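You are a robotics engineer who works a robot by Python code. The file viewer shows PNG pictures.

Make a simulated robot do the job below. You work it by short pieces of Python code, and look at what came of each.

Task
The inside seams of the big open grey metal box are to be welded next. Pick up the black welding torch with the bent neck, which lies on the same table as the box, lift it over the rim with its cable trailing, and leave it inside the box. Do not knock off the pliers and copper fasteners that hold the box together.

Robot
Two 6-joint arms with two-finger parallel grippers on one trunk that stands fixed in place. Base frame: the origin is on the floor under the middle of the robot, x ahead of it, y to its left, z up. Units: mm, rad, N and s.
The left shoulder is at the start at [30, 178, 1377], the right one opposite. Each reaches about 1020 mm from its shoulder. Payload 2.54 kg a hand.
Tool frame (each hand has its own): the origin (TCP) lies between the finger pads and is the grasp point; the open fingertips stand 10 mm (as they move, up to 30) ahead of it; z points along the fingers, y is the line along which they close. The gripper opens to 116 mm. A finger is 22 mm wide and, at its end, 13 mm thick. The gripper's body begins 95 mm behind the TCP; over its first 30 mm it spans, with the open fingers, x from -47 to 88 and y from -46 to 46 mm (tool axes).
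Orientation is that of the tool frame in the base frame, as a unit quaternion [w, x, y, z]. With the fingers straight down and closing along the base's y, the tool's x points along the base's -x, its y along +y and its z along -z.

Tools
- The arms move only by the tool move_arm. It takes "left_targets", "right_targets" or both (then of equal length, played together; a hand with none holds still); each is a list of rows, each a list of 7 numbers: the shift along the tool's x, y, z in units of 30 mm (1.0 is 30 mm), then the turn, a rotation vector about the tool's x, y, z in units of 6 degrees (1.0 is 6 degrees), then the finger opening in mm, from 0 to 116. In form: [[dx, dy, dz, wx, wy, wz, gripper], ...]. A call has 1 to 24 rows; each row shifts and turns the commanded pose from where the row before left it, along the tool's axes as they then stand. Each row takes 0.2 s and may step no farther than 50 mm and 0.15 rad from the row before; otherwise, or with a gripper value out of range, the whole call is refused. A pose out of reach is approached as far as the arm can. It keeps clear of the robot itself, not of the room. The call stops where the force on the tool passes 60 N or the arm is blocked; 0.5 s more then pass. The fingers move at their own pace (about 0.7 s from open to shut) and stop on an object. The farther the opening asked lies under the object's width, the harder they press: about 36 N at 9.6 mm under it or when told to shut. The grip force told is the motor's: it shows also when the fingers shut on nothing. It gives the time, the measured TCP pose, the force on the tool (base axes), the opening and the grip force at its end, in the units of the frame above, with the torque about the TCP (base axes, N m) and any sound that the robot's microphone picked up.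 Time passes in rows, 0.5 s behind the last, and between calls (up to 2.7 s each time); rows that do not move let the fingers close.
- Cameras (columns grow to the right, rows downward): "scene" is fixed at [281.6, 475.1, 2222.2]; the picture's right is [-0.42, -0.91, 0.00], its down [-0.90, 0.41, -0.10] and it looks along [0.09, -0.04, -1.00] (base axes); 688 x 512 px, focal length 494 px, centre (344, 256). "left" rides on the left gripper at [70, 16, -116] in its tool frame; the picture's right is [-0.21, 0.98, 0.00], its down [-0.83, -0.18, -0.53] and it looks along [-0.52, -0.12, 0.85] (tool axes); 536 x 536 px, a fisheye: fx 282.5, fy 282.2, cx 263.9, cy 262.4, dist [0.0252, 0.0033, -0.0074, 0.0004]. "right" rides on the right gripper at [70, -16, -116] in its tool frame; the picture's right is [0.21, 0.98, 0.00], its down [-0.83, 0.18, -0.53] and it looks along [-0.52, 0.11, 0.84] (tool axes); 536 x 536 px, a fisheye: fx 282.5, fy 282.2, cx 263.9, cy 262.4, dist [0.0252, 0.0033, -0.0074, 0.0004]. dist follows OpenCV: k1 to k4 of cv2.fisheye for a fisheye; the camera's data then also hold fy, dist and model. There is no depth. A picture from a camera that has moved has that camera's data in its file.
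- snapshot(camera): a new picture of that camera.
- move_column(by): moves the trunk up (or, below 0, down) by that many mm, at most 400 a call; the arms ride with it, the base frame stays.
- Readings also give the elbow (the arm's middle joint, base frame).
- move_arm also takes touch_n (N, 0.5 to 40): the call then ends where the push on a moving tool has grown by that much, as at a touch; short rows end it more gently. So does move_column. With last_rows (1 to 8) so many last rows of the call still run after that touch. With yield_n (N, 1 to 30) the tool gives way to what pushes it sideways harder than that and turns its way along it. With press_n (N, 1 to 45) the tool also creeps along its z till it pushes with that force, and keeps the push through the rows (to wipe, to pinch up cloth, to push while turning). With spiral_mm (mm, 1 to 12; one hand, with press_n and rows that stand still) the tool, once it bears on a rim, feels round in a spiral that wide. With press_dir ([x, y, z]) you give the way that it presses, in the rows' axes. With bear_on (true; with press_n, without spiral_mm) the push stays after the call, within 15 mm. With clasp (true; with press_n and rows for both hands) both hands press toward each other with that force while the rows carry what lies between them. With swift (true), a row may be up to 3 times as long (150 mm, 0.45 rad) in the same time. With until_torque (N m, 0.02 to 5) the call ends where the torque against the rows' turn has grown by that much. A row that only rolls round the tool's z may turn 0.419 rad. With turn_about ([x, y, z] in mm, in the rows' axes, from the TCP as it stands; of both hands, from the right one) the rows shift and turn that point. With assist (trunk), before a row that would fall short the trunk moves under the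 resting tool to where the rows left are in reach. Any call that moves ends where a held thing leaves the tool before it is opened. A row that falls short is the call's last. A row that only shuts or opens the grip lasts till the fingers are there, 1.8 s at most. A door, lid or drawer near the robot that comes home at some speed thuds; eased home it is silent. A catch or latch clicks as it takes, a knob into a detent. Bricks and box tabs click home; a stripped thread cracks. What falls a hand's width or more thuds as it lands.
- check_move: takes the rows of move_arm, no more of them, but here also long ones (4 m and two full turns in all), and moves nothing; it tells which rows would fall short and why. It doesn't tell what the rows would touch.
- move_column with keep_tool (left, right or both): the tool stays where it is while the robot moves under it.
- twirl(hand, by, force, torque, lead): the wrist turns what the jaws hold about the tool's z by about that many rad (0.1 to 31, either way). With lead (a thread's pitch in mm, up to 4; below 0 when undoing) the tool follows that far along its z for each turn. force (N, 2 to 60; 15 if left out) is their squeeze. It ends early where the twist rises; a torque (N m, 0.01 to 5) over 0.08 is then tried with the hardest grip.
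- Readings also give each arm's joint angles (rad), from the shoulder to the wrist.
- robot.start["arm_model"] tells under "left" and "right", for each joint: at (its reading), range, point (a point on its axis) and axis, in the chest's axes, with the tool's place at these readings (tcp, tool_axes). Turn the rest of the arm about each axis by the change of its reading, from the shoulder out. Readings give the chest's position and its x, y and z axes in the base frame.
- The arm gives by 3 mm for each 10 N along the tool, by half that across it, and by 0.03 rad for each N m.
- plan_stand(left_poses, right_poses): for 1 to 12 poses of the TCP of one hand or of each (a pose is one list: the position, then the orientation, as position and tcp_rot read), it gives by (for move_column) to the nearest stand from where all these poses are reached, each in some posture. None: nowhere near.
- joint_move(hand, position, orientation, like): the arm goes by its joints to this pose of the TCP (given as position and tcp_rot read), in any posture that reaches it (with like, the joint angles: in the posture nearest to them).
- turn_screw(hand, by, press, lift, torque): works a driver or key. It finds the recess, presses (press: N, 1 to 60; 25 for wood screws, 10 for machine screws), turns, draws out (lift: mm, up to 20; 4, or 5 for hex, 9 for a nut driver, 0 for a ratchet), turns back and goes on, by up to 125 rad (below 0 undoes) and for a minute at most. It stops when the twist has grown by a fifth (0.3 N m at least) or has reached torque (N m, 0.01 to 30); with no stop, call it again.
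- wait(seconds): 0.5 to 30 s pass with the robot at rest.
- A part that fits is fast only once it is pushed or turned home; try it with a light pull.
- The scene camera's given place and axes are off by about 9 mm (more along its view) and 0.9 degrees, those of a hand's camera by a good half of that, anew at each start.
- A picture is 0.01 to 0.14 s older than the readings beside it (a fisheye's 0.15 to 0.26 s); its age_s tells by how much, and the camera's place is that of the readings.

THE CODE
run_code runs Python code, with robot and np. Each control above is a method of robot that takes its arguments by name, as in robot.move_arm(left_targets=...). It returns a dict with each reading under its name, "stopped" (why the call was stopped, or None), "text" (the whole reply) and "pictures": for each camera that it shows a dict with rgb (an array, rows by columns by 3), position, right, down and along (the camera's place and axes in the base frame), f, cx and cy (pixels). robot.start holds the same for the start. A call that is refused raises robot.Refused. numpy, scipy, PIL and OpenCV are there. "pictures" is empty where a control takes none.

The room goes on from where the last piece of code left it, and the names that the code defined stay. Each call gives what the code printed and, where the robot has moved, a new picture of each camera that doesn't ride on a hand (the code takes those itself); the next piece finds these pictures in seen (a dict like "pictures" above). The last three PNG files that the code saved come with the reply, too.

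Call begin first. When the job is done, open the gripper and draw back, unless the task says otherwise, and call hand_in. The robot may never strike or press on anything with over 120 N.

Request:
begin()

```text
The code runs in /workdir/runs/start0.
clock: 0.0
left_position: [38.3, 550.7, 1390.2]
left_tcp_rot: [0.001, 0.0, 1.0, 0.0]
left_ft_force: [0.7, -0.2, -0.1]
left_wrist_torque: [0.01, -0.01, 0.0]
left_width: 116.0
left_gripper_force: 0.1
left_joint angles: [1.552, -0.12, 0.0, 1.855, 0.0, 1.569, -1.552]
left_elbow: [28.2, 135.4, 1727.6]
right_position: [495.9, 39.8, 1387.8]
right_tcp_rot: [-0.001, 0.001, 1.0, -0.001]
right_ft_force: [-0.2, -0.4, 0.1]
right_wrist_torque: [0.01, -0.06, 0.01]
right_width: 115.8
right_gripper_force: 0.2
right_joint angles: [-0.435, 0.272, 0.0, 1.826, 0.0, 1.571, 0.435]
right_elbow: [117.1, -137.2, 1718.1]
trunk travel left (down, up): [-425.0, 115.0]
chest position: [2.3, 2.6, 1375.5]
chest axes: [[1.0, -0.0002, -0.0015], [0.0002, 1.0, -0.0013], [0.0015, 0.0013, 1.0]]
at 0 s; pictures: scene
```

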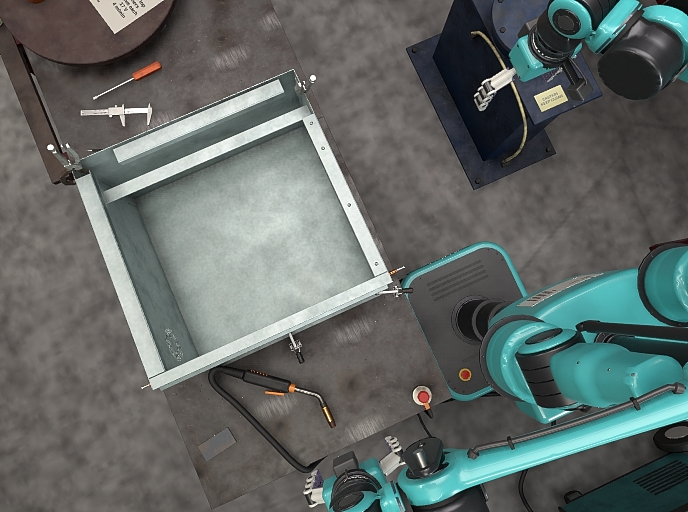

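```python
import json
from PIL import Image
s=robot.start
for k,v in s.items():
    if k=='pictures':
        for c,p in v.items():
            print(c,{a:(b if a!='rgb' else b.shape) for a,b in p.items()})
    else: print(k,v)
im=Image.fromarray(s['pictures']['scene']['rgb'])
im.resize((688*2,1024),Image.LANCZOS).save('a.png')
im.crop((150,300,450,512)).resize((1200,848),Image.LANCZOS).save('b.png')
```

```text
stopped None
text clock: 0.0
left_position: [38.3, 550.7, 1390.2]
left_tcp_rot: [0.001, 0.0, 1.0, 0.0]
left_ft_force: [0.7, -0.2, -0.1]
left_wrist_torque: [0.01, -0.01, 0.0]
left_width: 116.0
left_gripper_force: 0.1
left_joint angles: [1.552, -0.12, 0.0, 1.855, 0.0, 1.569, -1.552]
left_elbow: [28.2, 135.4, 1727.6]
right_position: [495.9, 39.8, 1387.8]
right_tcp_rot: [-0.001, 0.001, 1.0, -0.001]
right_ft_force: [-0.2, -0.4, 0.1]
right_wrist_torque: [0.01, -0.06, 0.01]
right_width: 115.8
right_gripper_force: 0.2
right_joint angles: [-0.435, 0.272, 0.0, 1.826, 0.0, 1.571, 0.435]
right_elbow: [117.1, -137.2, 1718.1]
trunk travel left (down, up): [-425.0, 115.0]
chest position: [2.3, 2.6, 1375.5]
chest axes: [[1.0, -0.0002, -0.0015], [0.0002, 1.0, -0.0013], [0.0015, 0.0013, 1.0]]
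clock 0.0
left_position [38.3, 550.7, 1390.2]
left_tcp_rot [0.001, 0.0, 1.0, 0.0]
left_ft_force [0.7, -0.2, -0.1]
left_wrist_torque [0.01, -0.01, 0.0]
left_width 116.0
left_gripper_force 0.1
left_joint angles [1.552, -0.12, 0.0, 1.855, 0.0, 1.569, -1.552]
left_elbow [28.2, 135.4, 1727.6]
right_position [495.9, 39.8, 1387.8]
right_tcp_rot [-0.001, 0.001, 1.0, -0.001]
right_ft_force [-0.2, -0.4, 0.1]
right_wrist_torque [0.01, -0.06, 0.01]
right_width 115.8
right_gripper_force 0.2
right_joint angles [-0.435, 0.272, 0.0, 1.826, 0.0, 1.571, 0.435]
right_elbow [117.1, -137.2, 1718.1]
trunk travel left (down, up) [-425.0, 115.0]
chest position [2.3, 2.6, 1375.5]
chest axes [[1.0, -0.0002, -0.0015], [0.0002, 1.0, -0.0013], [0.0015, 0.0013, 1.0]]
scene {'position': array([ 281.6,  475.1, 2222.2]), 'right': array([-0.4162, -0.9093,  0.    ]), 'down': array([-0.9048,  0.4141, -0.0991]), 'along': array([ 0.0901, -0.0412, -0.9951]), 'f': 494.4, 'cx': 344.0, 'cy': 256.0, 'age_s': 0.082, 'rgb': (512, 688, 3)}
right {'position': array([ 426.3,   24.1, 1504.7]), 'right': array([-2.147e-01,  9.767e-01,  7.000e-04]), 'down': array([0.8265, 0.1813, 0.533 ]), 'along': array([ 0.5204,  0.115 , -0.8461]), 'f': 282.5, 'cx': 263.9, 'cy': 262.4, 'fy': 282.2, 'dist': array([ 0.0252,  0.0033, -0.0074,  0.0004]), 'model': 'fisheye', 'age_s': 0.191, 'rgb': (536, 536, 3)}
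left {'position': array([ -30. ,  567.4, 1505.5]), 'right': array([ 0.2141,  0.9768, -0.0011]), 'down': array([ 0.8264, -0.1806,  0.5334]), 'along': array([ 0.5209, -0.1151, -0.8459]), 'f': 282.5, 'cx': 263.9, 'cy': 262.4, 'fy': 282.2, 'dist': array([ 0.0252,  0.0033, -0.0074,  0.0004]), 'model': 'fisheye', 'age_s': 0.218, 'rgb': (536, 536, 3)}
arm_model {'left': {'at': [1.5523, -0.1199, 0.0, 1.85459, 0.0007, 1.56975, -1.55247], 'range': [[-2.25147, 2.25147], [-0.90757, 1.46608], [0.0, 0.0], [0.48869, 2.9147], [-2.86234, 2.86234], [-2.00713, 2.00713], [-3.00197, 3.00197]], 'point': [[28.2, 176.5, -162.2], [27.9, 176.3, 1.6], [27.5, 163.5, 106.9], [26.6, 133.6, 352.6], [32.5, 447.0, 261.6], [34.4, 547.0, 261.8], [34.5, 547.1, 196.8]], 'axis': [[-0.0015, -0.0013, 1.0], [0.0, 0.0, 0.0], [0.0, 0.0, 0.0], [0.0, 0.0, 0.0], [-0.0185, -0.9998, -0.0013], [-0.9998, 0.0185, -0.0021], [-0.0022, -0.0023, 1.0]], 'slides': [False, False, False, False, False, False, False], 'tcp': [34.9, 547.5, 16.8], 'tool_axes': [[-1.0, 0.0001, -0.0022], [0.0001, 1.0, 0.0023], [0.0022, 0.0023, -1.0]]}, 'right': {'at': [-0.43529, 0.27192, 0.0, 1.82649, 0.0, 1.5701, 0.43546], 'range': [[-2.25147, 2.25147], [-0.90757, 1.46608], [0.0, 0.0], [0.48869, 2.9147], [-2.86234, 2.86234], [-2.00713, 2.00713], [-3.00197, 3.00197]], 'point': [[28.2, -179.7, -162.6], [27.9, -180.0, 1.1], [53.6, -168.1, 103.4], [113.5, -140.4, 341.9], [400.0, -7.1, 260.0], [490.7, 35.0, 260.2], [490.8, 35.1, 195.2]], 'axis': [[0.0015, 0.0013, -1.0], [0.0, 0.0, 0.0], [0.0, 0.0, 0.0], [0.0, 0.0, 0.0], [0.9068, 0.4216, 0.0019], [-0.4216, 0.9068, 0.0006], [0.0021, 0.0016, -1.0]], 'slides': [False, False, False, False, False, False, False], 'tcp': [491.2, 35.4, 15.2], 'tool_axes': [[-1.0, 0.0002, -0.0021], [0.0002, 1.0, 0.0016], [0.0021, 0.0016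, -1.0]]}}
at 0 s; pictures: a.png, b.png
```

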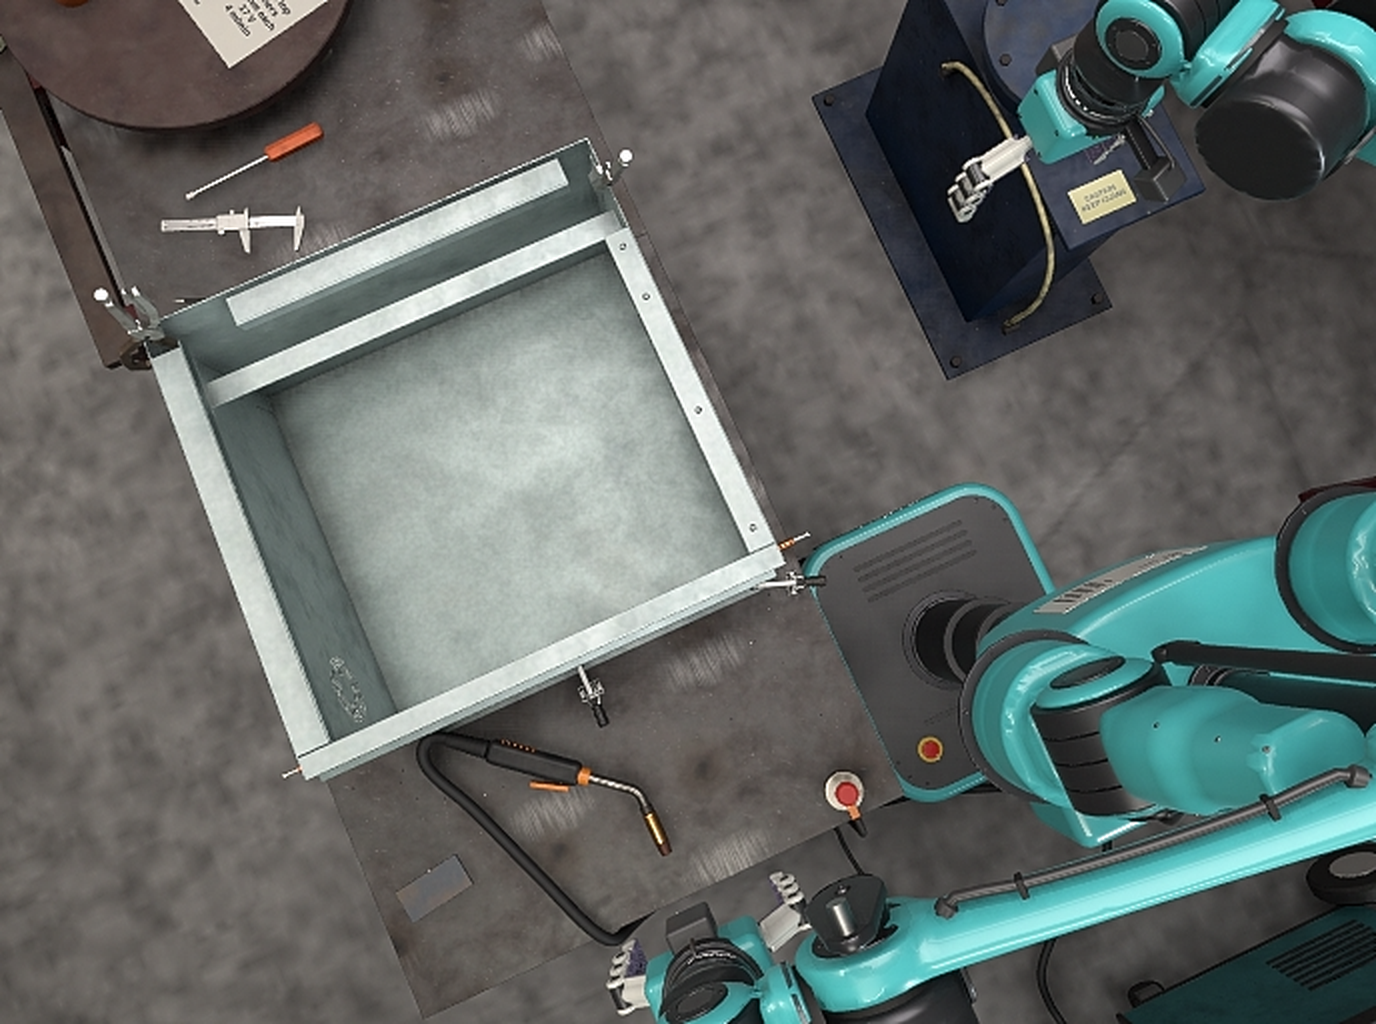

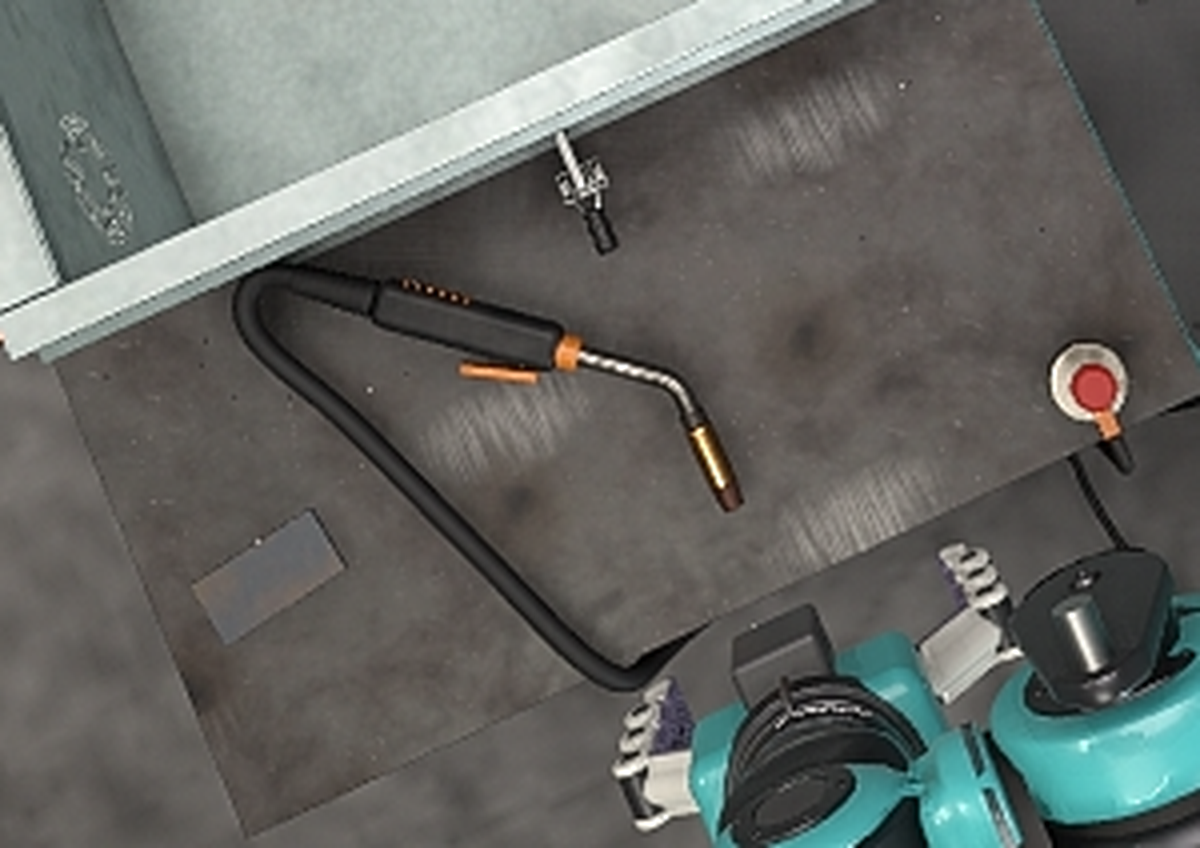

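```python
for c in ['left','right']:
    p=robot.snapshot(camera=c)['pictures'][c]
    Image.fromarray(p['rgb']).resize((1072,1072),Image.LANCZOS).save(c+'.png')
```

```text
at 0 s; pictures: left.png, right.png
```

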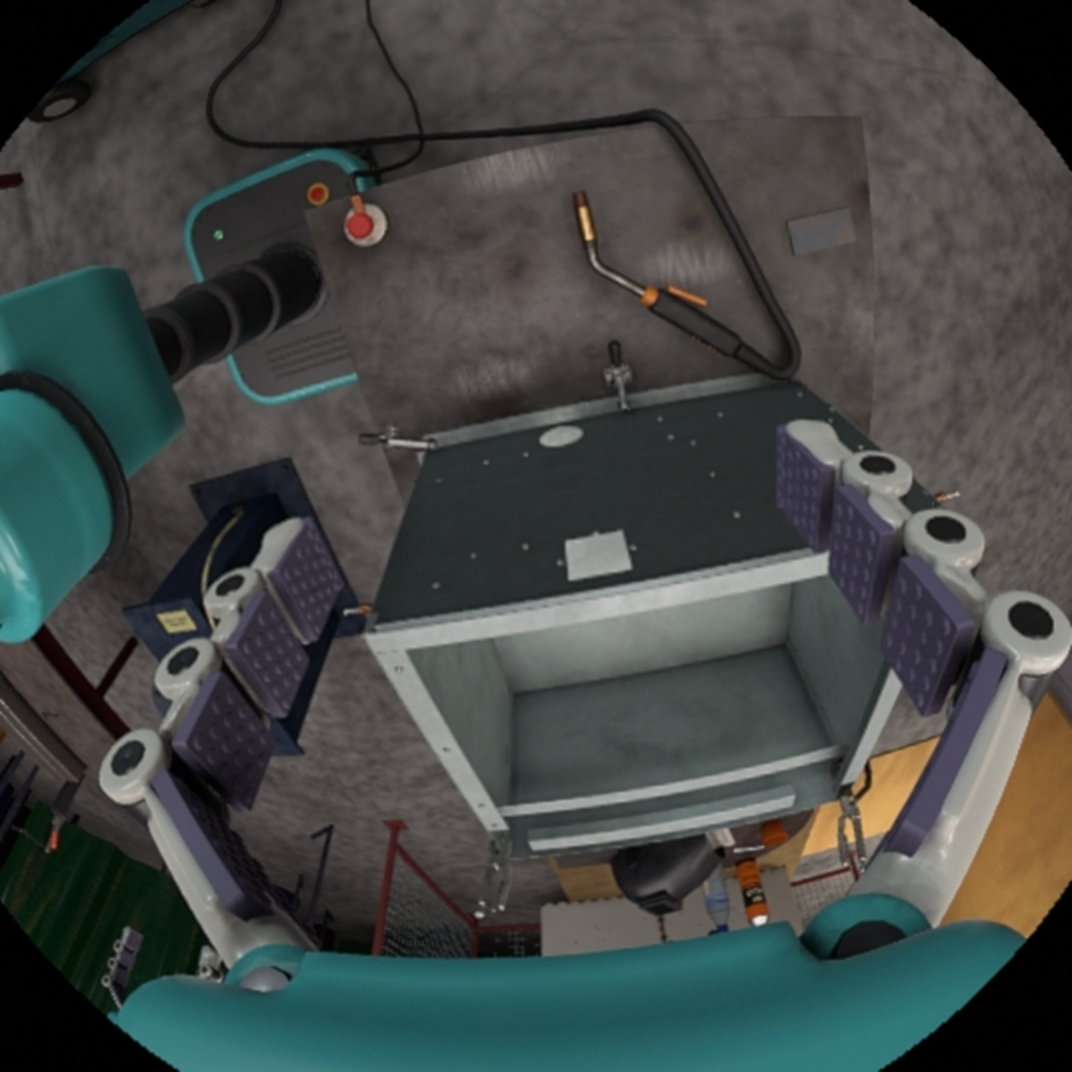

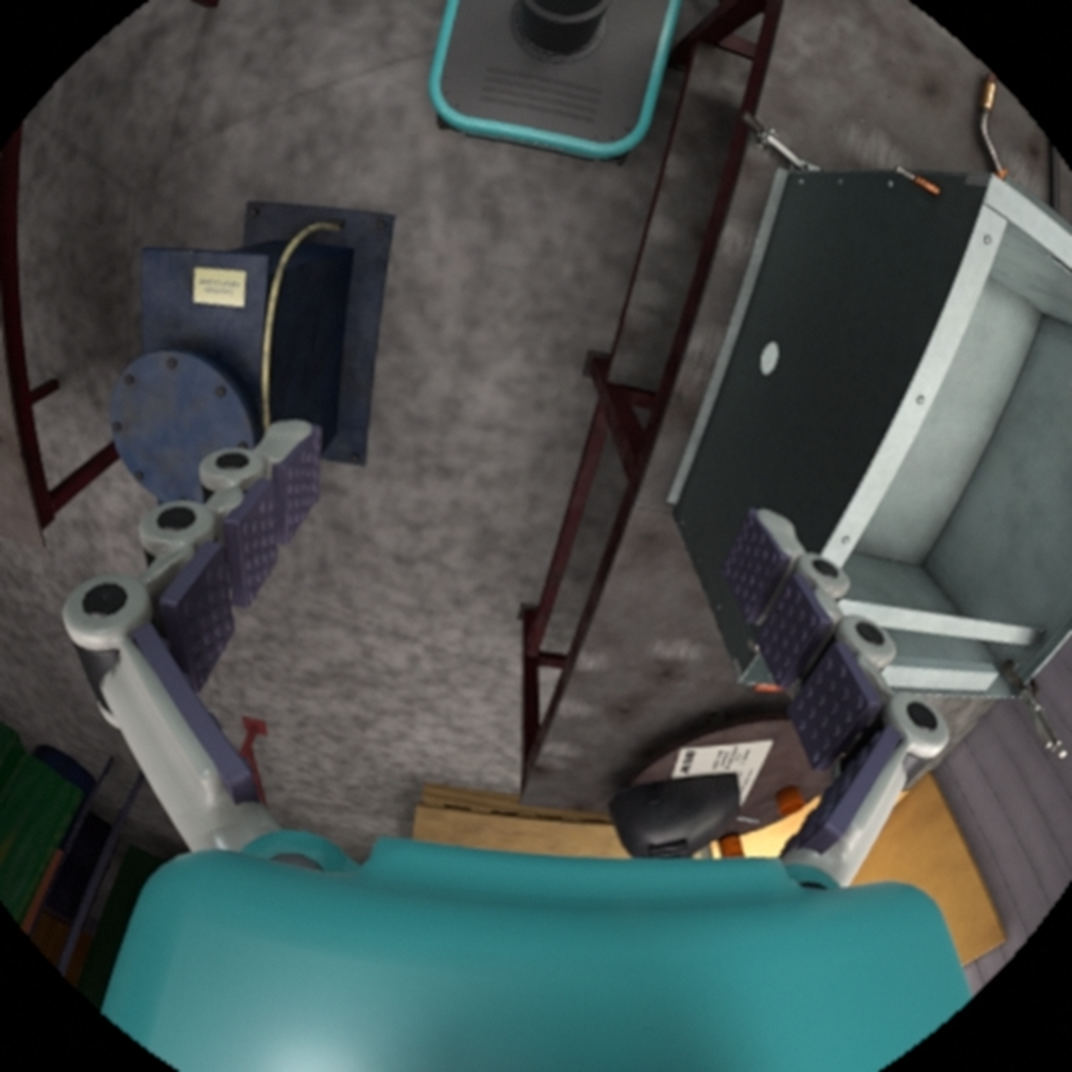

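```python
import cv2
from scipy.spatial.transform import Rotation as R
def ray(p,u,v):
    if p.get('model')=='fisheye':
        K=np.array([[p['f'],0,p['cx']],[0,p['fy'],p['cy']],[0,0,1]])
        xd=(u-p['cx'])/p['f']; yd=(v-p['cy'])/p['fy']; td=np.hypot(xd,yd); t=td; k=p['dist']
        for i in range(20):
            t=td/(1+k[0]*t**2+k[1]*t**4+k[2]*t**6+k[3]*t**8)
        d=np.array([np.sin(t)*xd/max(td,1e-9),np.sin(t)*yd/max(td,1e-9),np.cos(t)])
    else:
        d=np.array([(u-p['cx'])/p['f'],(v-p['cy'])/p['f'],1.])
    w=d[0]*np.array(p['right'])+d[1]*np.array(p['down'])+d[2]*np.array(p['along'])
    return np.array(p['position'],float),w/np.linalg.norm(w)
def proj(p,X):
    d=np.array(X,float)-p['position']; x,y,z=d@p['right'],d@p['down'],d@p['along']
    if p.get('model')=='fisheye':
        r=np.hypot(x,y); t=np.arctan2(r,z); k=p['dist']; td=t*(1+k[0]*t**2+k[1]*t**4+k[2]*t**6+k[3]*t**8)
        return np.array([p['cx']+p['f']*td*x/r,p['cy']+p['fy']*td*y/r])
    return np.array([p['cx']+p['f']*x/z,p['cy']+p['f']*y/z])
def tri(*obs):
    A=np.zeros((3,3));b=np.zeros(3);rs=[]
    for p,u,v in obs:
        o,d=ray(p,u,v);M=np.eye(3)-np.outer(d,d);A+=M;b+=M@o;rs.append((o,M))
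    X=np.linalg.solve(A,b)
    return X.round(1),[round(float(np.linalg.norm(M@(X-o))),1) for o,M in rs]
def onz(p,u,v,z):
    o,d=ray(p,u,v);return (o+d*(z-o[2])/d[2]).round(1)
S0=s['pictures']['scene'];L0=robot.snapshot(camera='left')['pictures']['left'];R0=robot.snapshot(camera='right')['pictures']['right']
def h(*a): return [(x+0.5)/2-0.5 for x in a]
pts={'tip':((665,853),(579,192),(991,76)),'collar':((584,776),(650,297),(1001,174)),'rear':((488,751),(740,350),None),
'rimNR':((783,568),(370,635),(990,178)),'plate':((434,888),(821,232),None),'tablecorner':((424,1018),(863,116),None),
'clampmid_end':((602,724),(615,343),None),'clampR_end':((825,581),(361,439),(746,118)),'clecoR':((807,535),(346,612),(897,169)),'clecoL':((284,776),(957,495),None),
'rimFR':((587,139),(510,855),(1003,697)),'pliersR':((626,156),(480,914),(1063,753)),'estop':((846,793),(359,226),None),
'floorFL':((272,392),(786,645),(922,563)),'floorFR':((600,250),(512,694),None),'screw1':((752,527),(398,668),(987,239)),'screw2':((698,410),(446,749),(920,400)),'screw3':((646,296),(481,805),(845,540))}
for k,(a,b,c) in pts.items():
    obs=[(S0,*h(*a)),(L0,*h(*b))]
    print(k,tri(*obs), tri(*obs,(R0,*h(*c))) if c else '')
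```

```text
tip (array([-33. , 647.1, 699.1]), [10.1, 10.1]) (array([-31.8, 641.6, 738.7]), [13.7, 8.3, 6.6])
collar (array([124.7, 711.2, 721.3]), [6.7, 6.7]) (array([119.6, 705.5, 744.3]), [11.2, 5.1, 8.7])
rear (array([218.4, 827.2, 733. ]), [3.1, 3.1]) 
rimNR (array([ 278.8,  358. , 1143.3]), [4.6, 4.6]) (array([ 281.5,  353. , 1131.9]), [7.9, 5.6, 5.3])
plate (array([ 64.4, 995.8, 678.8]), [2.8, 2.8]) 
tablecorner (array([-110.4, 1092.6,  669.1]), [4.8, 4.8]) 
clampmid_end (array([182.2, 653.6, 723.8]), [8.6, 8.6]) 
clampR_end (array([232.9, 267.4, 765.1]), [8.5, 8.5]) (array([233.9, 264.7, 757.5]), [9.3, 8.1, 1.4])
clecoR (array([ 300.5,  307.7, 1077.3]), [6.9, 6.9]) (array([ 301.1,  304. , 1070.7]), [9.1, 5.7, 4.4])
clecoL (array([ 304.4,  974.5, 1061.6]), [1.9, 1.9]) 
rimFR (array([ 838.6,  349.3, 1096.4]), [3.3, 3.3]) (array([ 661. ,  405.1, 1269.8]), [88.0, 81.7, 60.8])
pliersR (array([ 735.6,  335.2, 1236. ]), [3.3, 3.3]) (array([ 619.9,  378.3, 1349.2]), [62.1, 68.7, 52.8])
estop (array([-49.8, 372.8, 806.8]), [11.6, 11.6]) 
floorFL (array([854.9, 920.6, 721.9]), [0.8, 0.8]) (array([830.4, 912.8, 743.7]), [15.2, 1.1, 15.4])
floorFR (array([841.2, 355.2, 736.6]), [13.6, 13.6]) 
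screw1 (array([ 332.9,  366.5, 1135.4]), [7.4, 7.4]) (array([ 331.4,  364.7, 1133.1]), [9.5, 5.8, 5.0])
screw2 (array([ 479.2,  365.9, 1127.6]), [6.4, 6.4]) (array([ 477. ,  365.1, 1126.2]), [8.2, 5.3, 5.0])
screw3 (array([ 626.9,  364.4, 1118.5]), [5.8, 5.8]) (array([ 623. ,  364.8, 1118.8]), [7.5, 5.2, 5.2])
at 0 s; pictures: none, as the robot has not moved
```

```python
state={'r':s}
def q2R(q): return R.from_quat([q[1],q[2],q[3],q[0]])
def R2q(r):
    x,y,z,w=r.as_quat(); return [float(w),float(x),float(y),float(z)]
def pose(hand='left'):
    r=state['r']; return np.array(r[hand+'_position'],float),q2R(r[hand+'_tcp_rot'])
def ori(xaz,tilt=0,tiltaz=0):
    # fingers down, tool x at azimuth xaz (deg); then lean so that fingers point by tilt toward azimuth tiltaz
    a=np.radians(xaz); x=np.array([np.cos(a),np.sin(a),0]); z=np.array([0,0,-1.]); y=np.cross(z,x)
    r=R.from_matrix(np.c_[x,y,z]); b=np.radians(tiltaz)
    ax=np.cross(z,[np.cos(b),np.sin(b),0])
    return R.from_rotvec(ax*np.radians(tilt))*r
def mkrows(p0,r0,way,grip,step=35,ang=0.11):
    rows=[];p,r=p0,r0
    for p1,r1 in way:
        p1=np.array(p1,float); rv=(r1*r.inv()).as_rotvec()
        n=max(1,int(np.ceil(max(np.linalg.norm(p1-p)/step,np.linalg.norm(rv)/ang))))
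        pa,ra=p,r
        for i in range(1,n+1):
            pn=pa+(p1-pa)*i/n; rn=R.from_rotvec(rv*i/n)*ra
            rows.append([*map(float,r.inv().apply(pn-p)/30),*map(float,(r.inv()*rn).as_rotvec()/np.radians(6)),float(grip)])
            p,r=pn,rn
    return rows
def brief(r,hand='left'):
    print({k.replace(hand+'_',''):v for k,v in r.items() if k.startswith(hand) or k in('stopped','clock','chest position')})
    for l in r['text'].split('\n'):
        if not l.startswith(('left_','right_','clock','chest','trunk travel')): print('  >',l)
def go(way,grip,hand='left',step=35,ang=0.11,**kw):
    p0,r0=pose(hand); rows=mkrows(p0,r0,way,grip,step,ang)
    for i in range(0,len(rows),24):
        r=robot.move_arm(**{hand+'_targets':rows[i:i+24]},**kw); state['r']=r
        if r['stopped']: break
    brief(r,hand); return r
def chk(way,hand='left'):
    p0,r0=pose(hand); rows=mkrows(p0,r0,way,50,step=150,ang=0.5)
    print(robot.check_move(**{hand+'_targets':rows})['text'])
views={}
def snap(name,c='left',sc=2):
    p=robot.snapshot(camera=c)['pictures'][c]; views[name]=p
    im=Image.fromarray(p['rgb']); im.resize((im.width*sc,im.height*sc),Image.LANCZOS).save(name+'.png'); return p
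views['S0']=S0;views['L0']=L0;views['R0']=R0
chk([((100,780,1330),ori(231))])
r=go([((100,780,1330),ori(231))],116)
snap('L1')
```

```text
every row is in reach
{'stopped': None, 'clock': 2.5, 'position': [101.4, 781.7, 1330.8], 'tcp_rot': [-0.003, -0.433, 0.901, -0.002], 'ft_force': [0.7, 0.9, -0.6], 'wrist_torque': [-0.03, 0.02, 0.01], 'width': 116.0, 'gripper_force': 0.0, 'joint angles': [1.456, 0.574, 0.0, 1.866, 0.0, 1.574, -0.562], 'elbow': [53.2, 372.8, 1675.1], "left joints allow a turn about the tool's z of": [2.443, -3.491], 'chest position': [2.4, 3.1, 1375.9]}
  > left joints allow a turn about the tool's z of: [2.443, -3.491]
at 2 s; pictures: scene, L1.png
```

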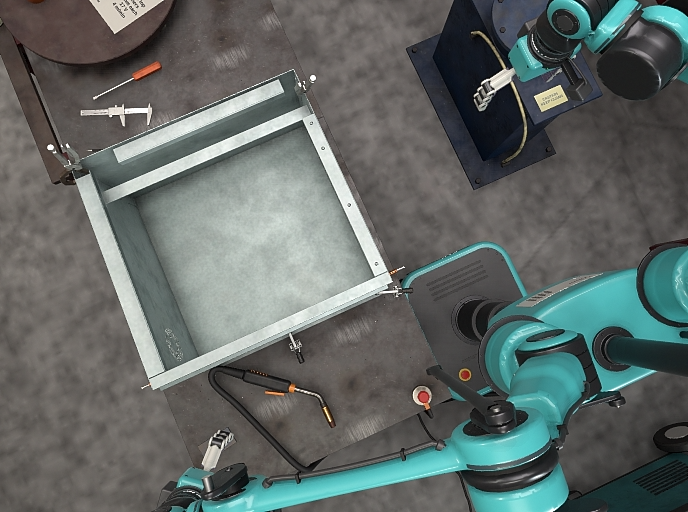

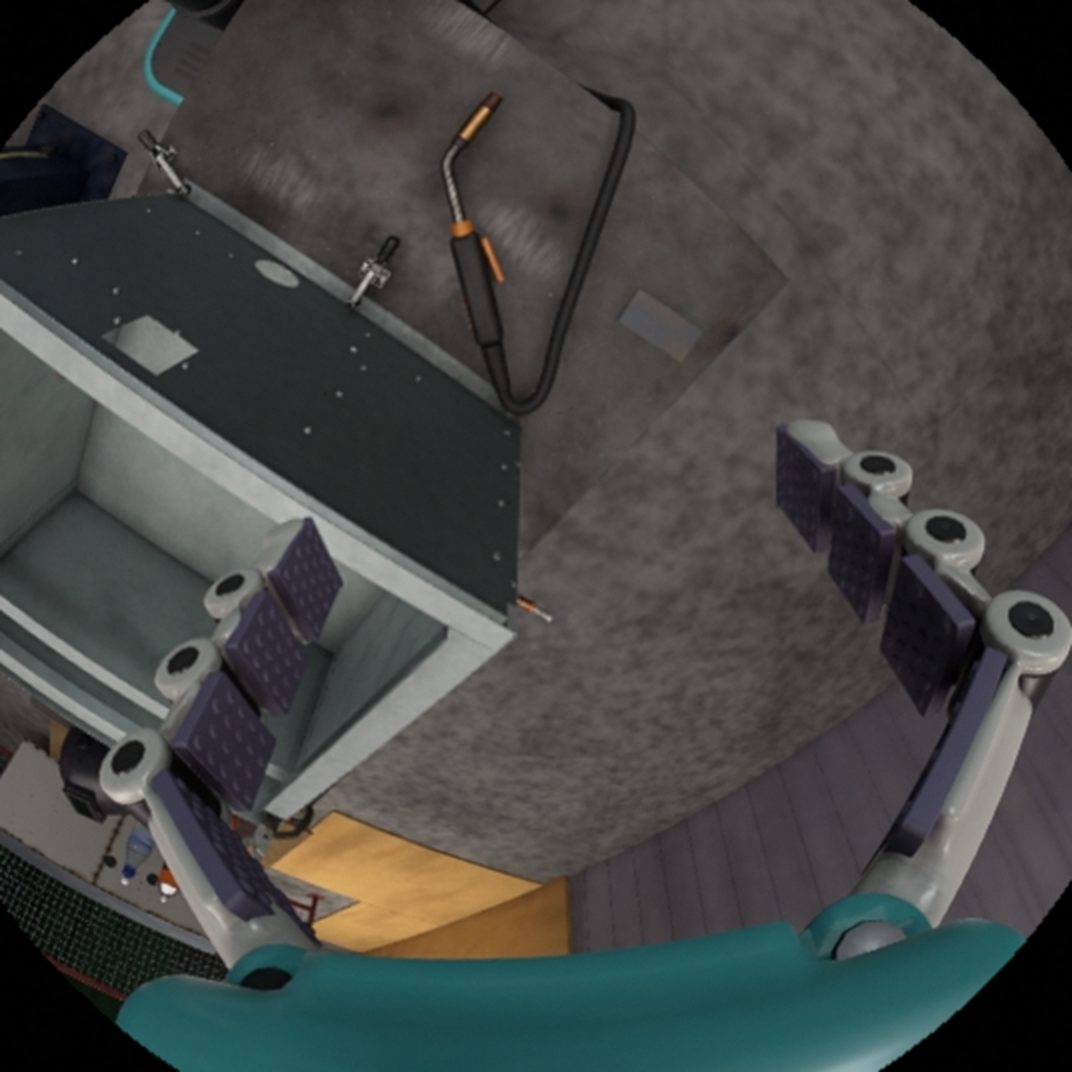

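```python
chk([((-200,620,1330),ori(165))])
r=go([((-200,620,1330),ori(165))],116)
snap('L2')
snap('R2','right')
```

```text
every row is in reach
{'stopped': None, 'clock': 5.5, 'position': [-202.4, 620.0, 1326.3], 'tcp_rot': [0.001, 0.132, 0.991, 0.002], 'ft_force': [0.4, -0.2, -0.6], 'wrist_torque': [-0.01, 0.0, 0.03], 'width': 116.0, 'gripper_force': 0.1, 'joint angles': [2.063, 0.297, 0.0, 2.019, 0.003, 1.566, -2.328], 'elbow': [-21.0, 269.7, 1715.5], "left joints allow a turn about the tool's z of": [0.524, -5.236], 'chest position': [1.7, 2.5, 1376.4]}
  > left joints allow a turn about the tool's z of: [0.524, -5.236]
at 5 s; pictures: scene, L2.png, R2.png
```

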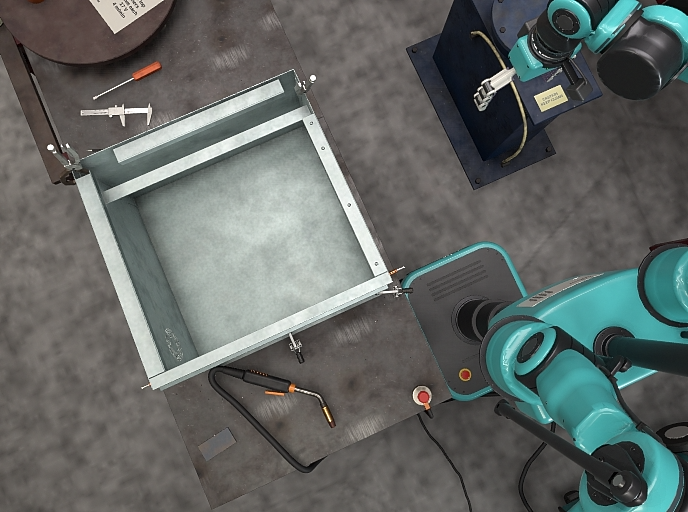

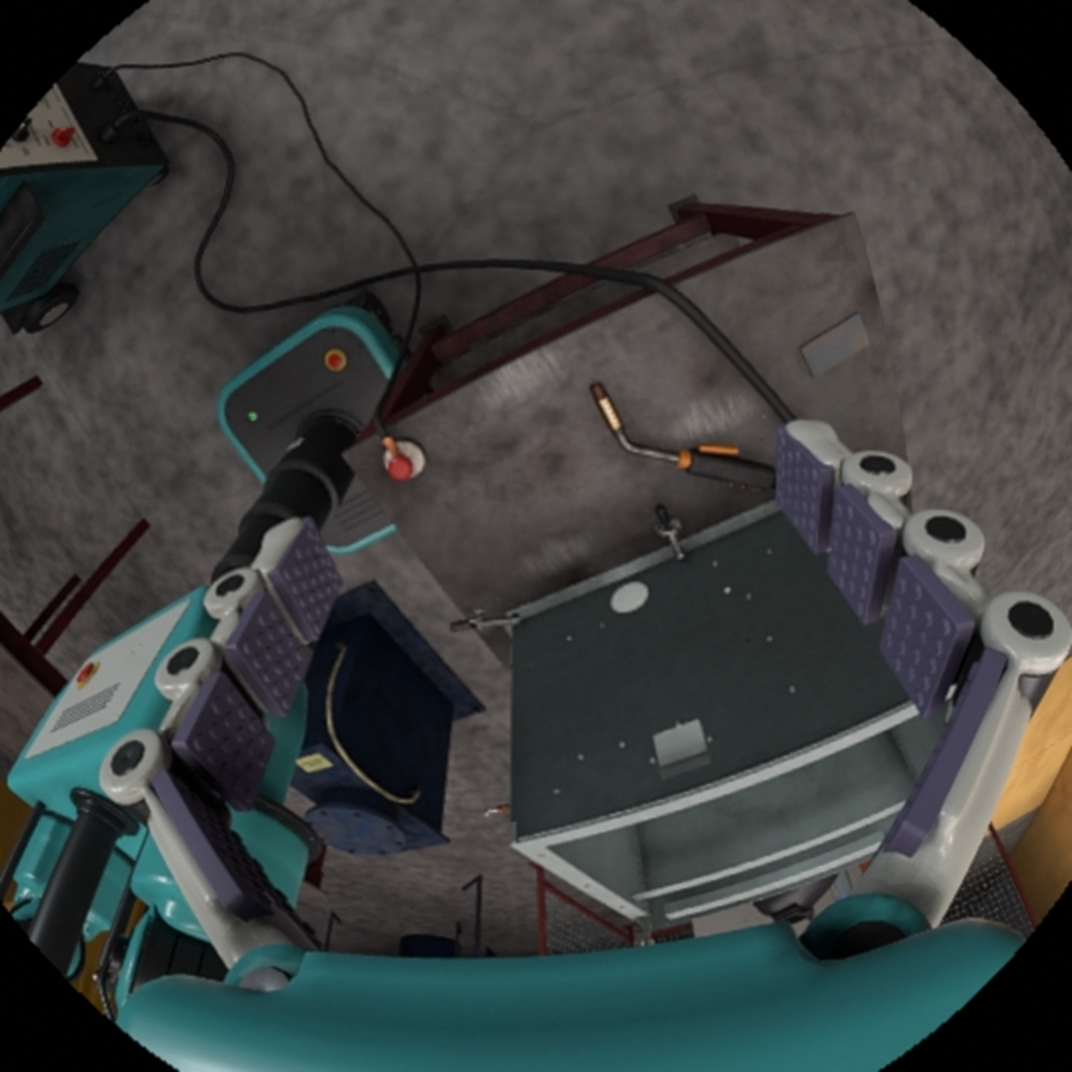

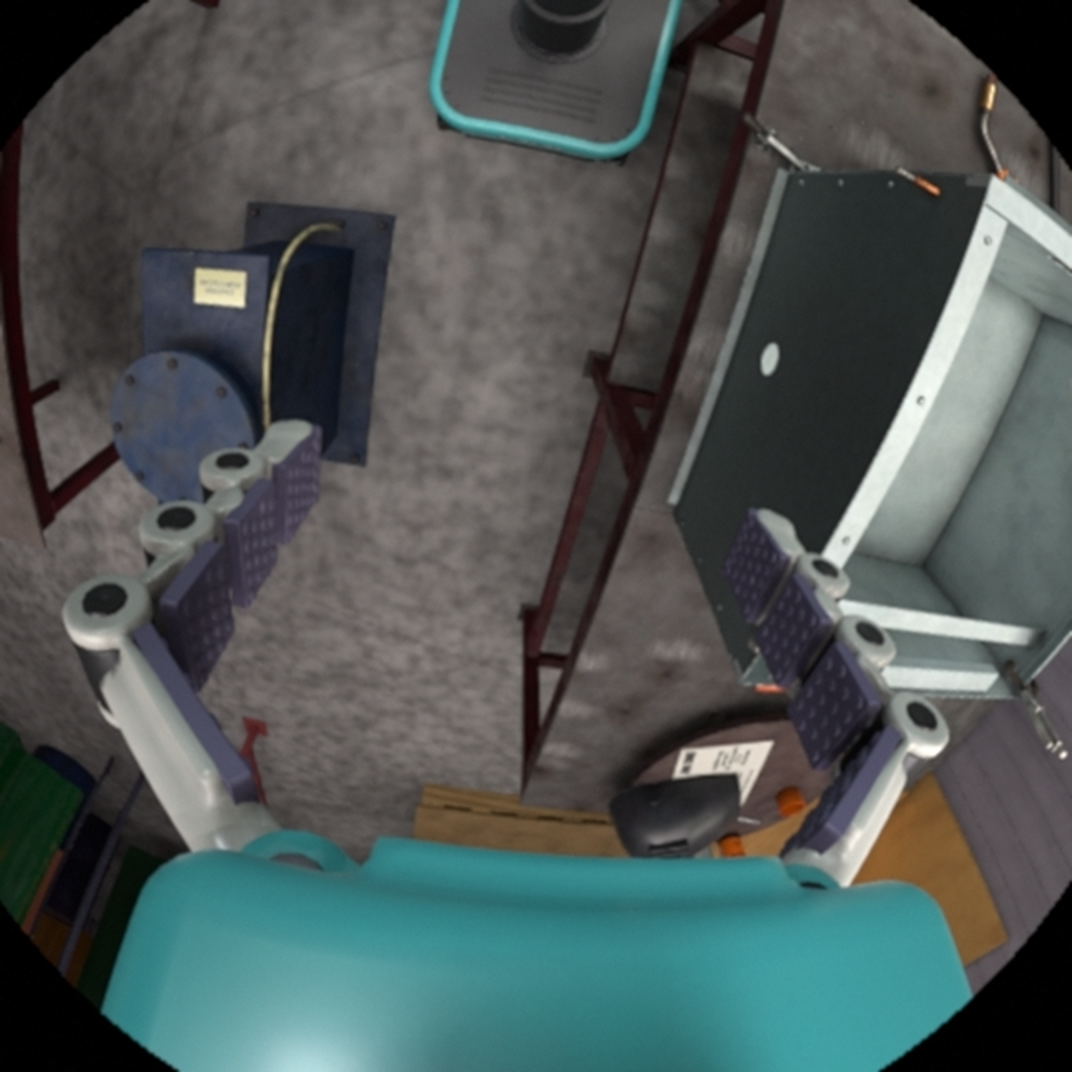

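```python
way=[((100,620,1350),ori(240)),((480,600,1350),ori(330))]
chk(way)
r=go(way,116)
snap('L3')
snap('R3','right')
```

```text
every row is in reach
{'stopped': None, 'clock': 12.9, 'position': [480.8, 596.1, 1350.3], 'tcp_rot': [-0.001, 0.966, -0.26, -0.001], 'ft_force': [-0.4, 0.3, 0.1], 'wrist_torque': [0.02, -0.01, -0.01], 'width': 116.0, 'gripper_force': 0.1, 'joint angles': [0.749, 0.572, 0.0, 1.801, -0.002, 1.567, 1.866], 'elbow': [168.4, 305.8, 1674.8], "left joints allow a turn about the tool's z of": [4.887, -1.047], 'chest position': [3.3, 2.6, 1375.6]}
  > left joints allow a turn about the tool's z of: [4.887, -1.047]
at 13 s; pictures: scene, L3.png, R3.png
```

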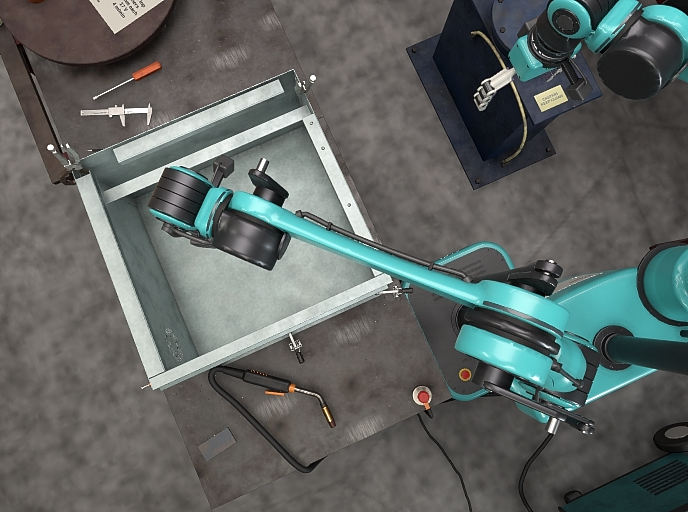

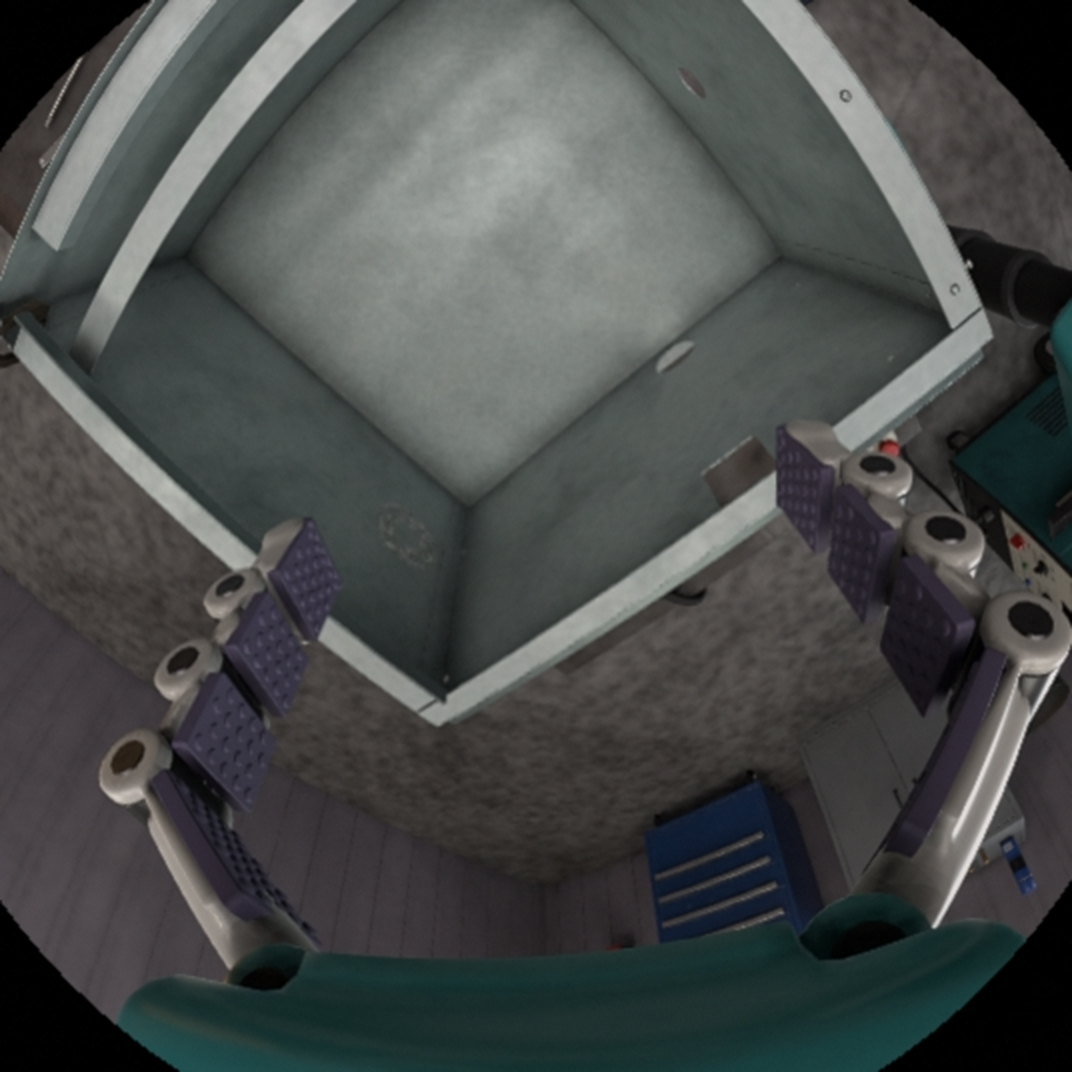

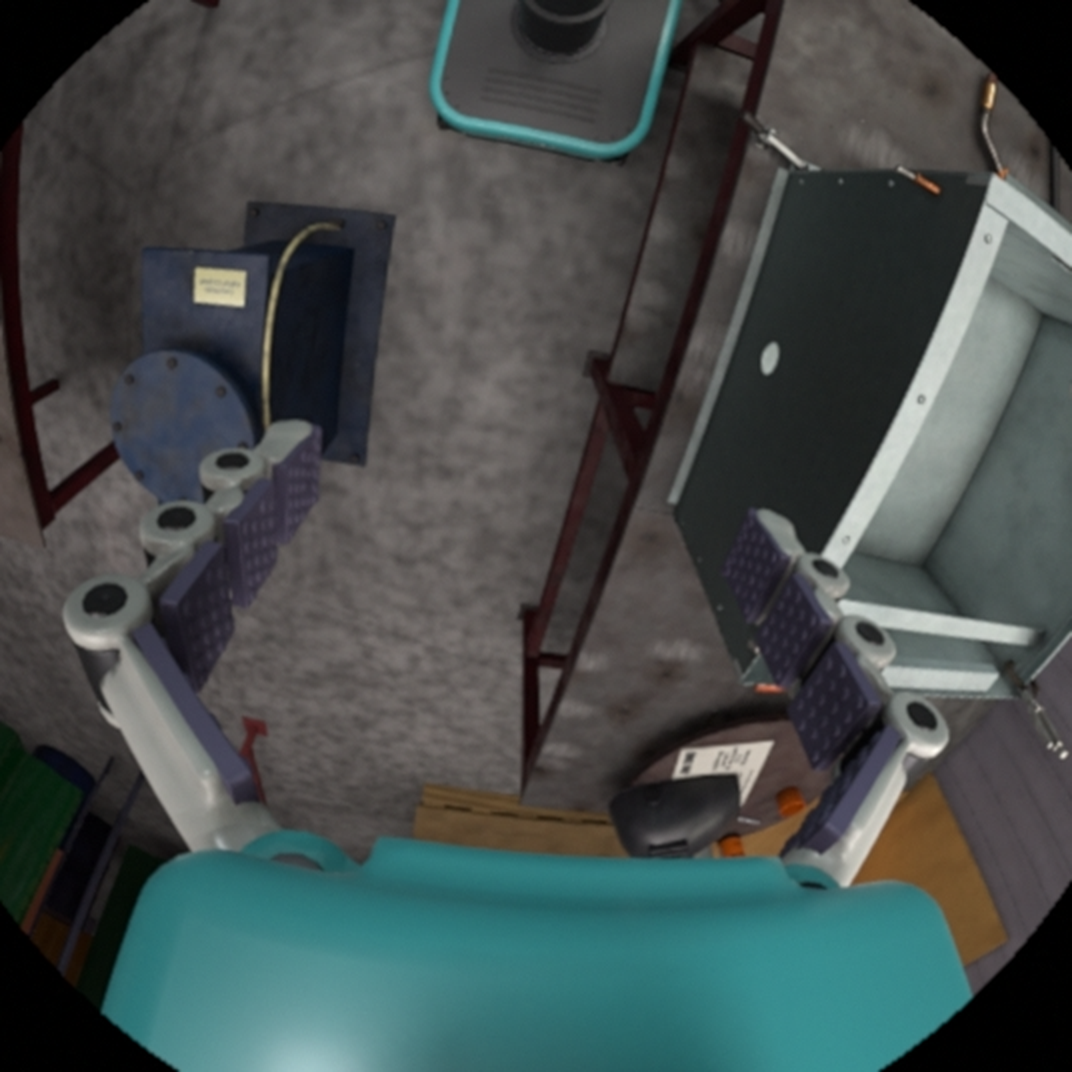

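```python
S3=seen['scene'];views['S3']=S3
Image.fromarray(S3['rgb']).crop((130,130,620,450)).resize((1470,960),Image.LANCZOS).save('a.png')
# right hand: camera looks along [-0.52,0.11,0.84] in tool axes
way=[((560,-20,1400),ori(290,35,110))]
chk(way,'right')
```

```text
every row is in reach
at 13 s; pictures: scene, a.png
```

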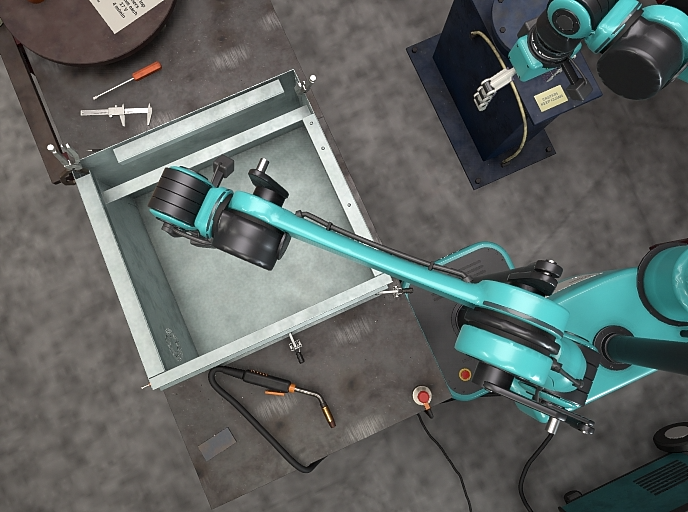

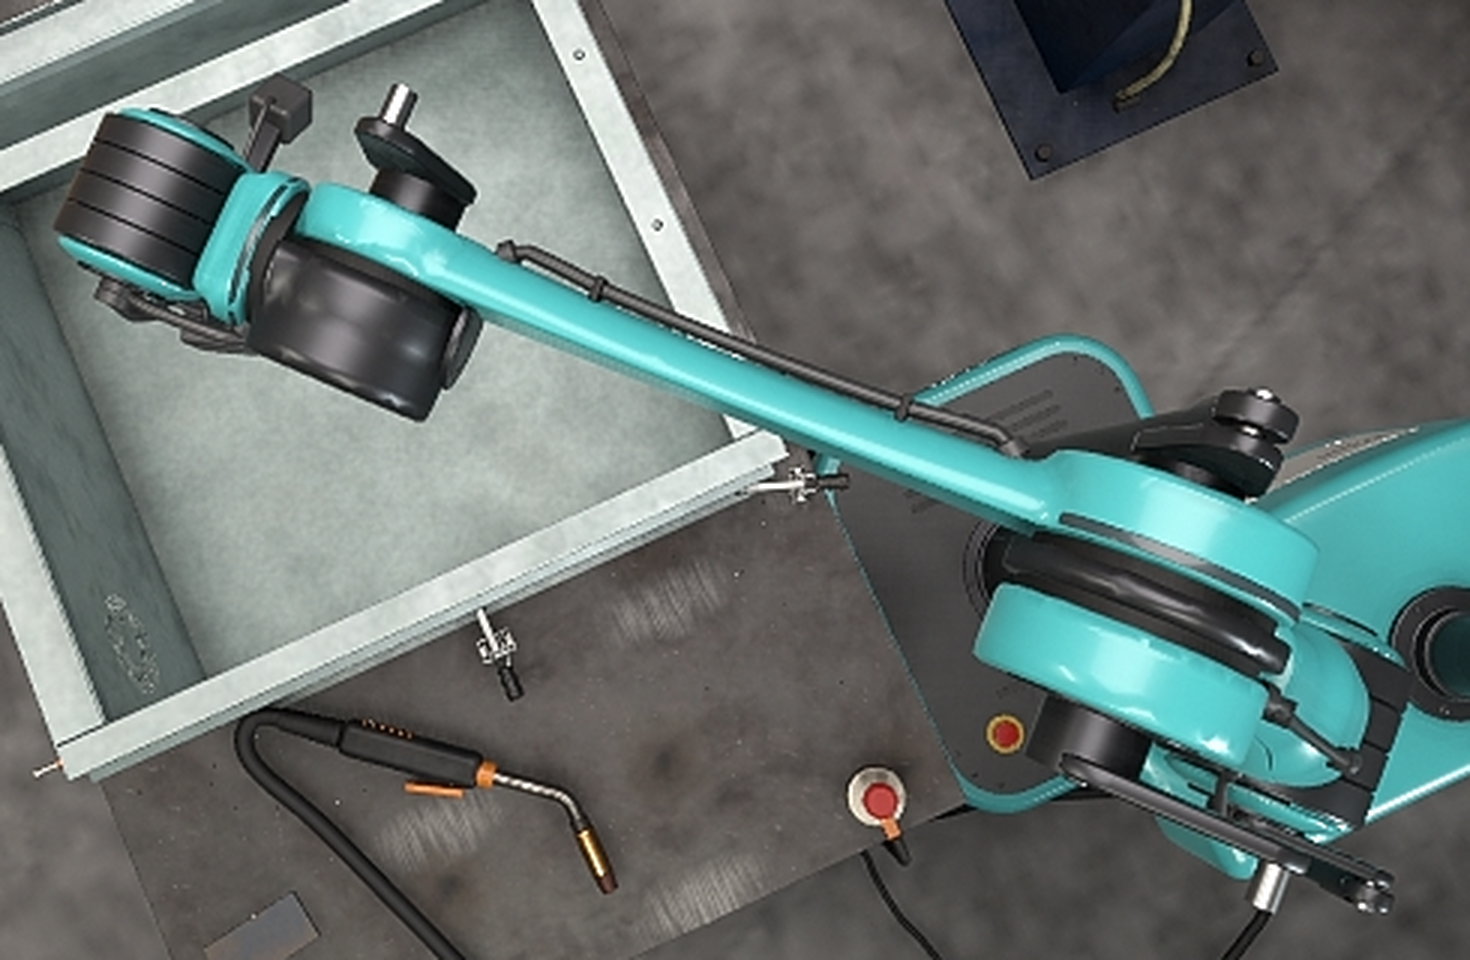

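```python
way=[((520,60,1400),ori(125,0,125)),((540,90,1400),ori(125,85,125))]
chk(way,'right')
```

```text
right hand would fall short: row 5 (row 5: joint 5 at its end (1 is at the shoulder); short by 6.0 mm and 0.314 rad; no clear posture reaches the last pose from here; it does with the tool turned by [0.157, 0.087, -0.192] rad about the base axes; with assist the robot looks for a place from which the rows are in reach)
at 13 s; pictures: scene
```

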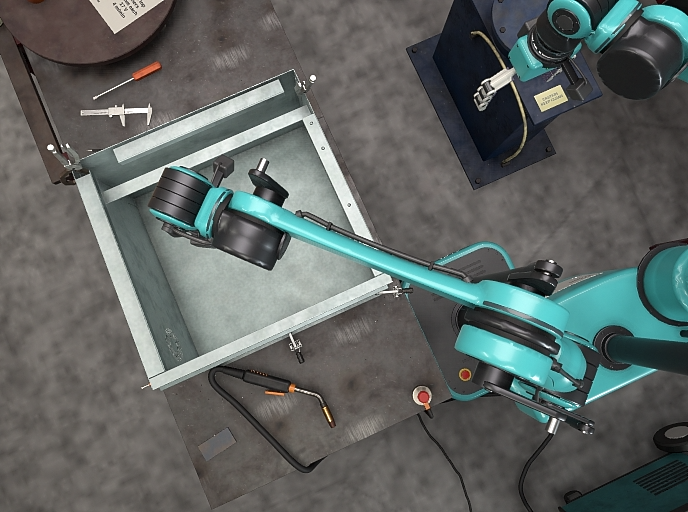

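```python
for az,p in [(105,(540,90,1400)),(110,(560,120,1400)),(100,(480,90,1400))]:
    way=[((520,60,1400),ori(az,0,az)),(p,ori(az,80,az))]
    chk(way,'right')
```

```text
every row is in reach
every row is in reach
every row is in reach
at 13 s; pictures: scene
```

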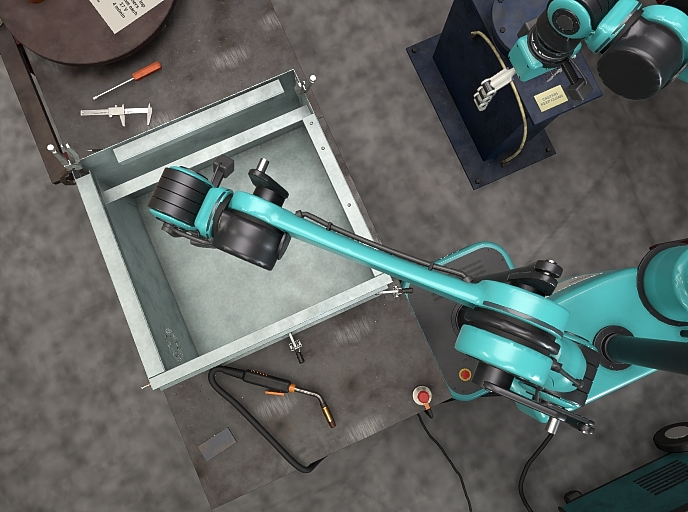

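```python
az=110
way=[((520,60,1400),ori(az,0,az)),((560,120,1450),ori(az,88,az))]
chk(way,'right')
r=go(way,116,'right')
snap('R4','right')
```

```text
every row is in reach
{'stopped': None, 'clock': 20.1, 'position': [559.0, 118.1, 1452.4], 'tcp_rot': [-0.571, 0.41, 0.59, 0.397], 'ft_force': [-0.8, -0.1, 0.2], 'wrist_torque': [0.01, 0.01, -0.02], 'width': 115.8, 'gripper_force': 0.0, 'joint angles': [-0.105, 0.737, 0.0, 2.14, 1.539, 1.822, 1.559], 'elbow': [265.5, -156.2, 1637.0], "right joints allow a turn about the tool's z of": [1.396, -4.538], 'chest position': [4.6, 2.0, 1376.0]}
  > right joints allow a turn about the tool's z of: [1.396, -4.538]
at 20 s; pictures: scene, R4.png
```

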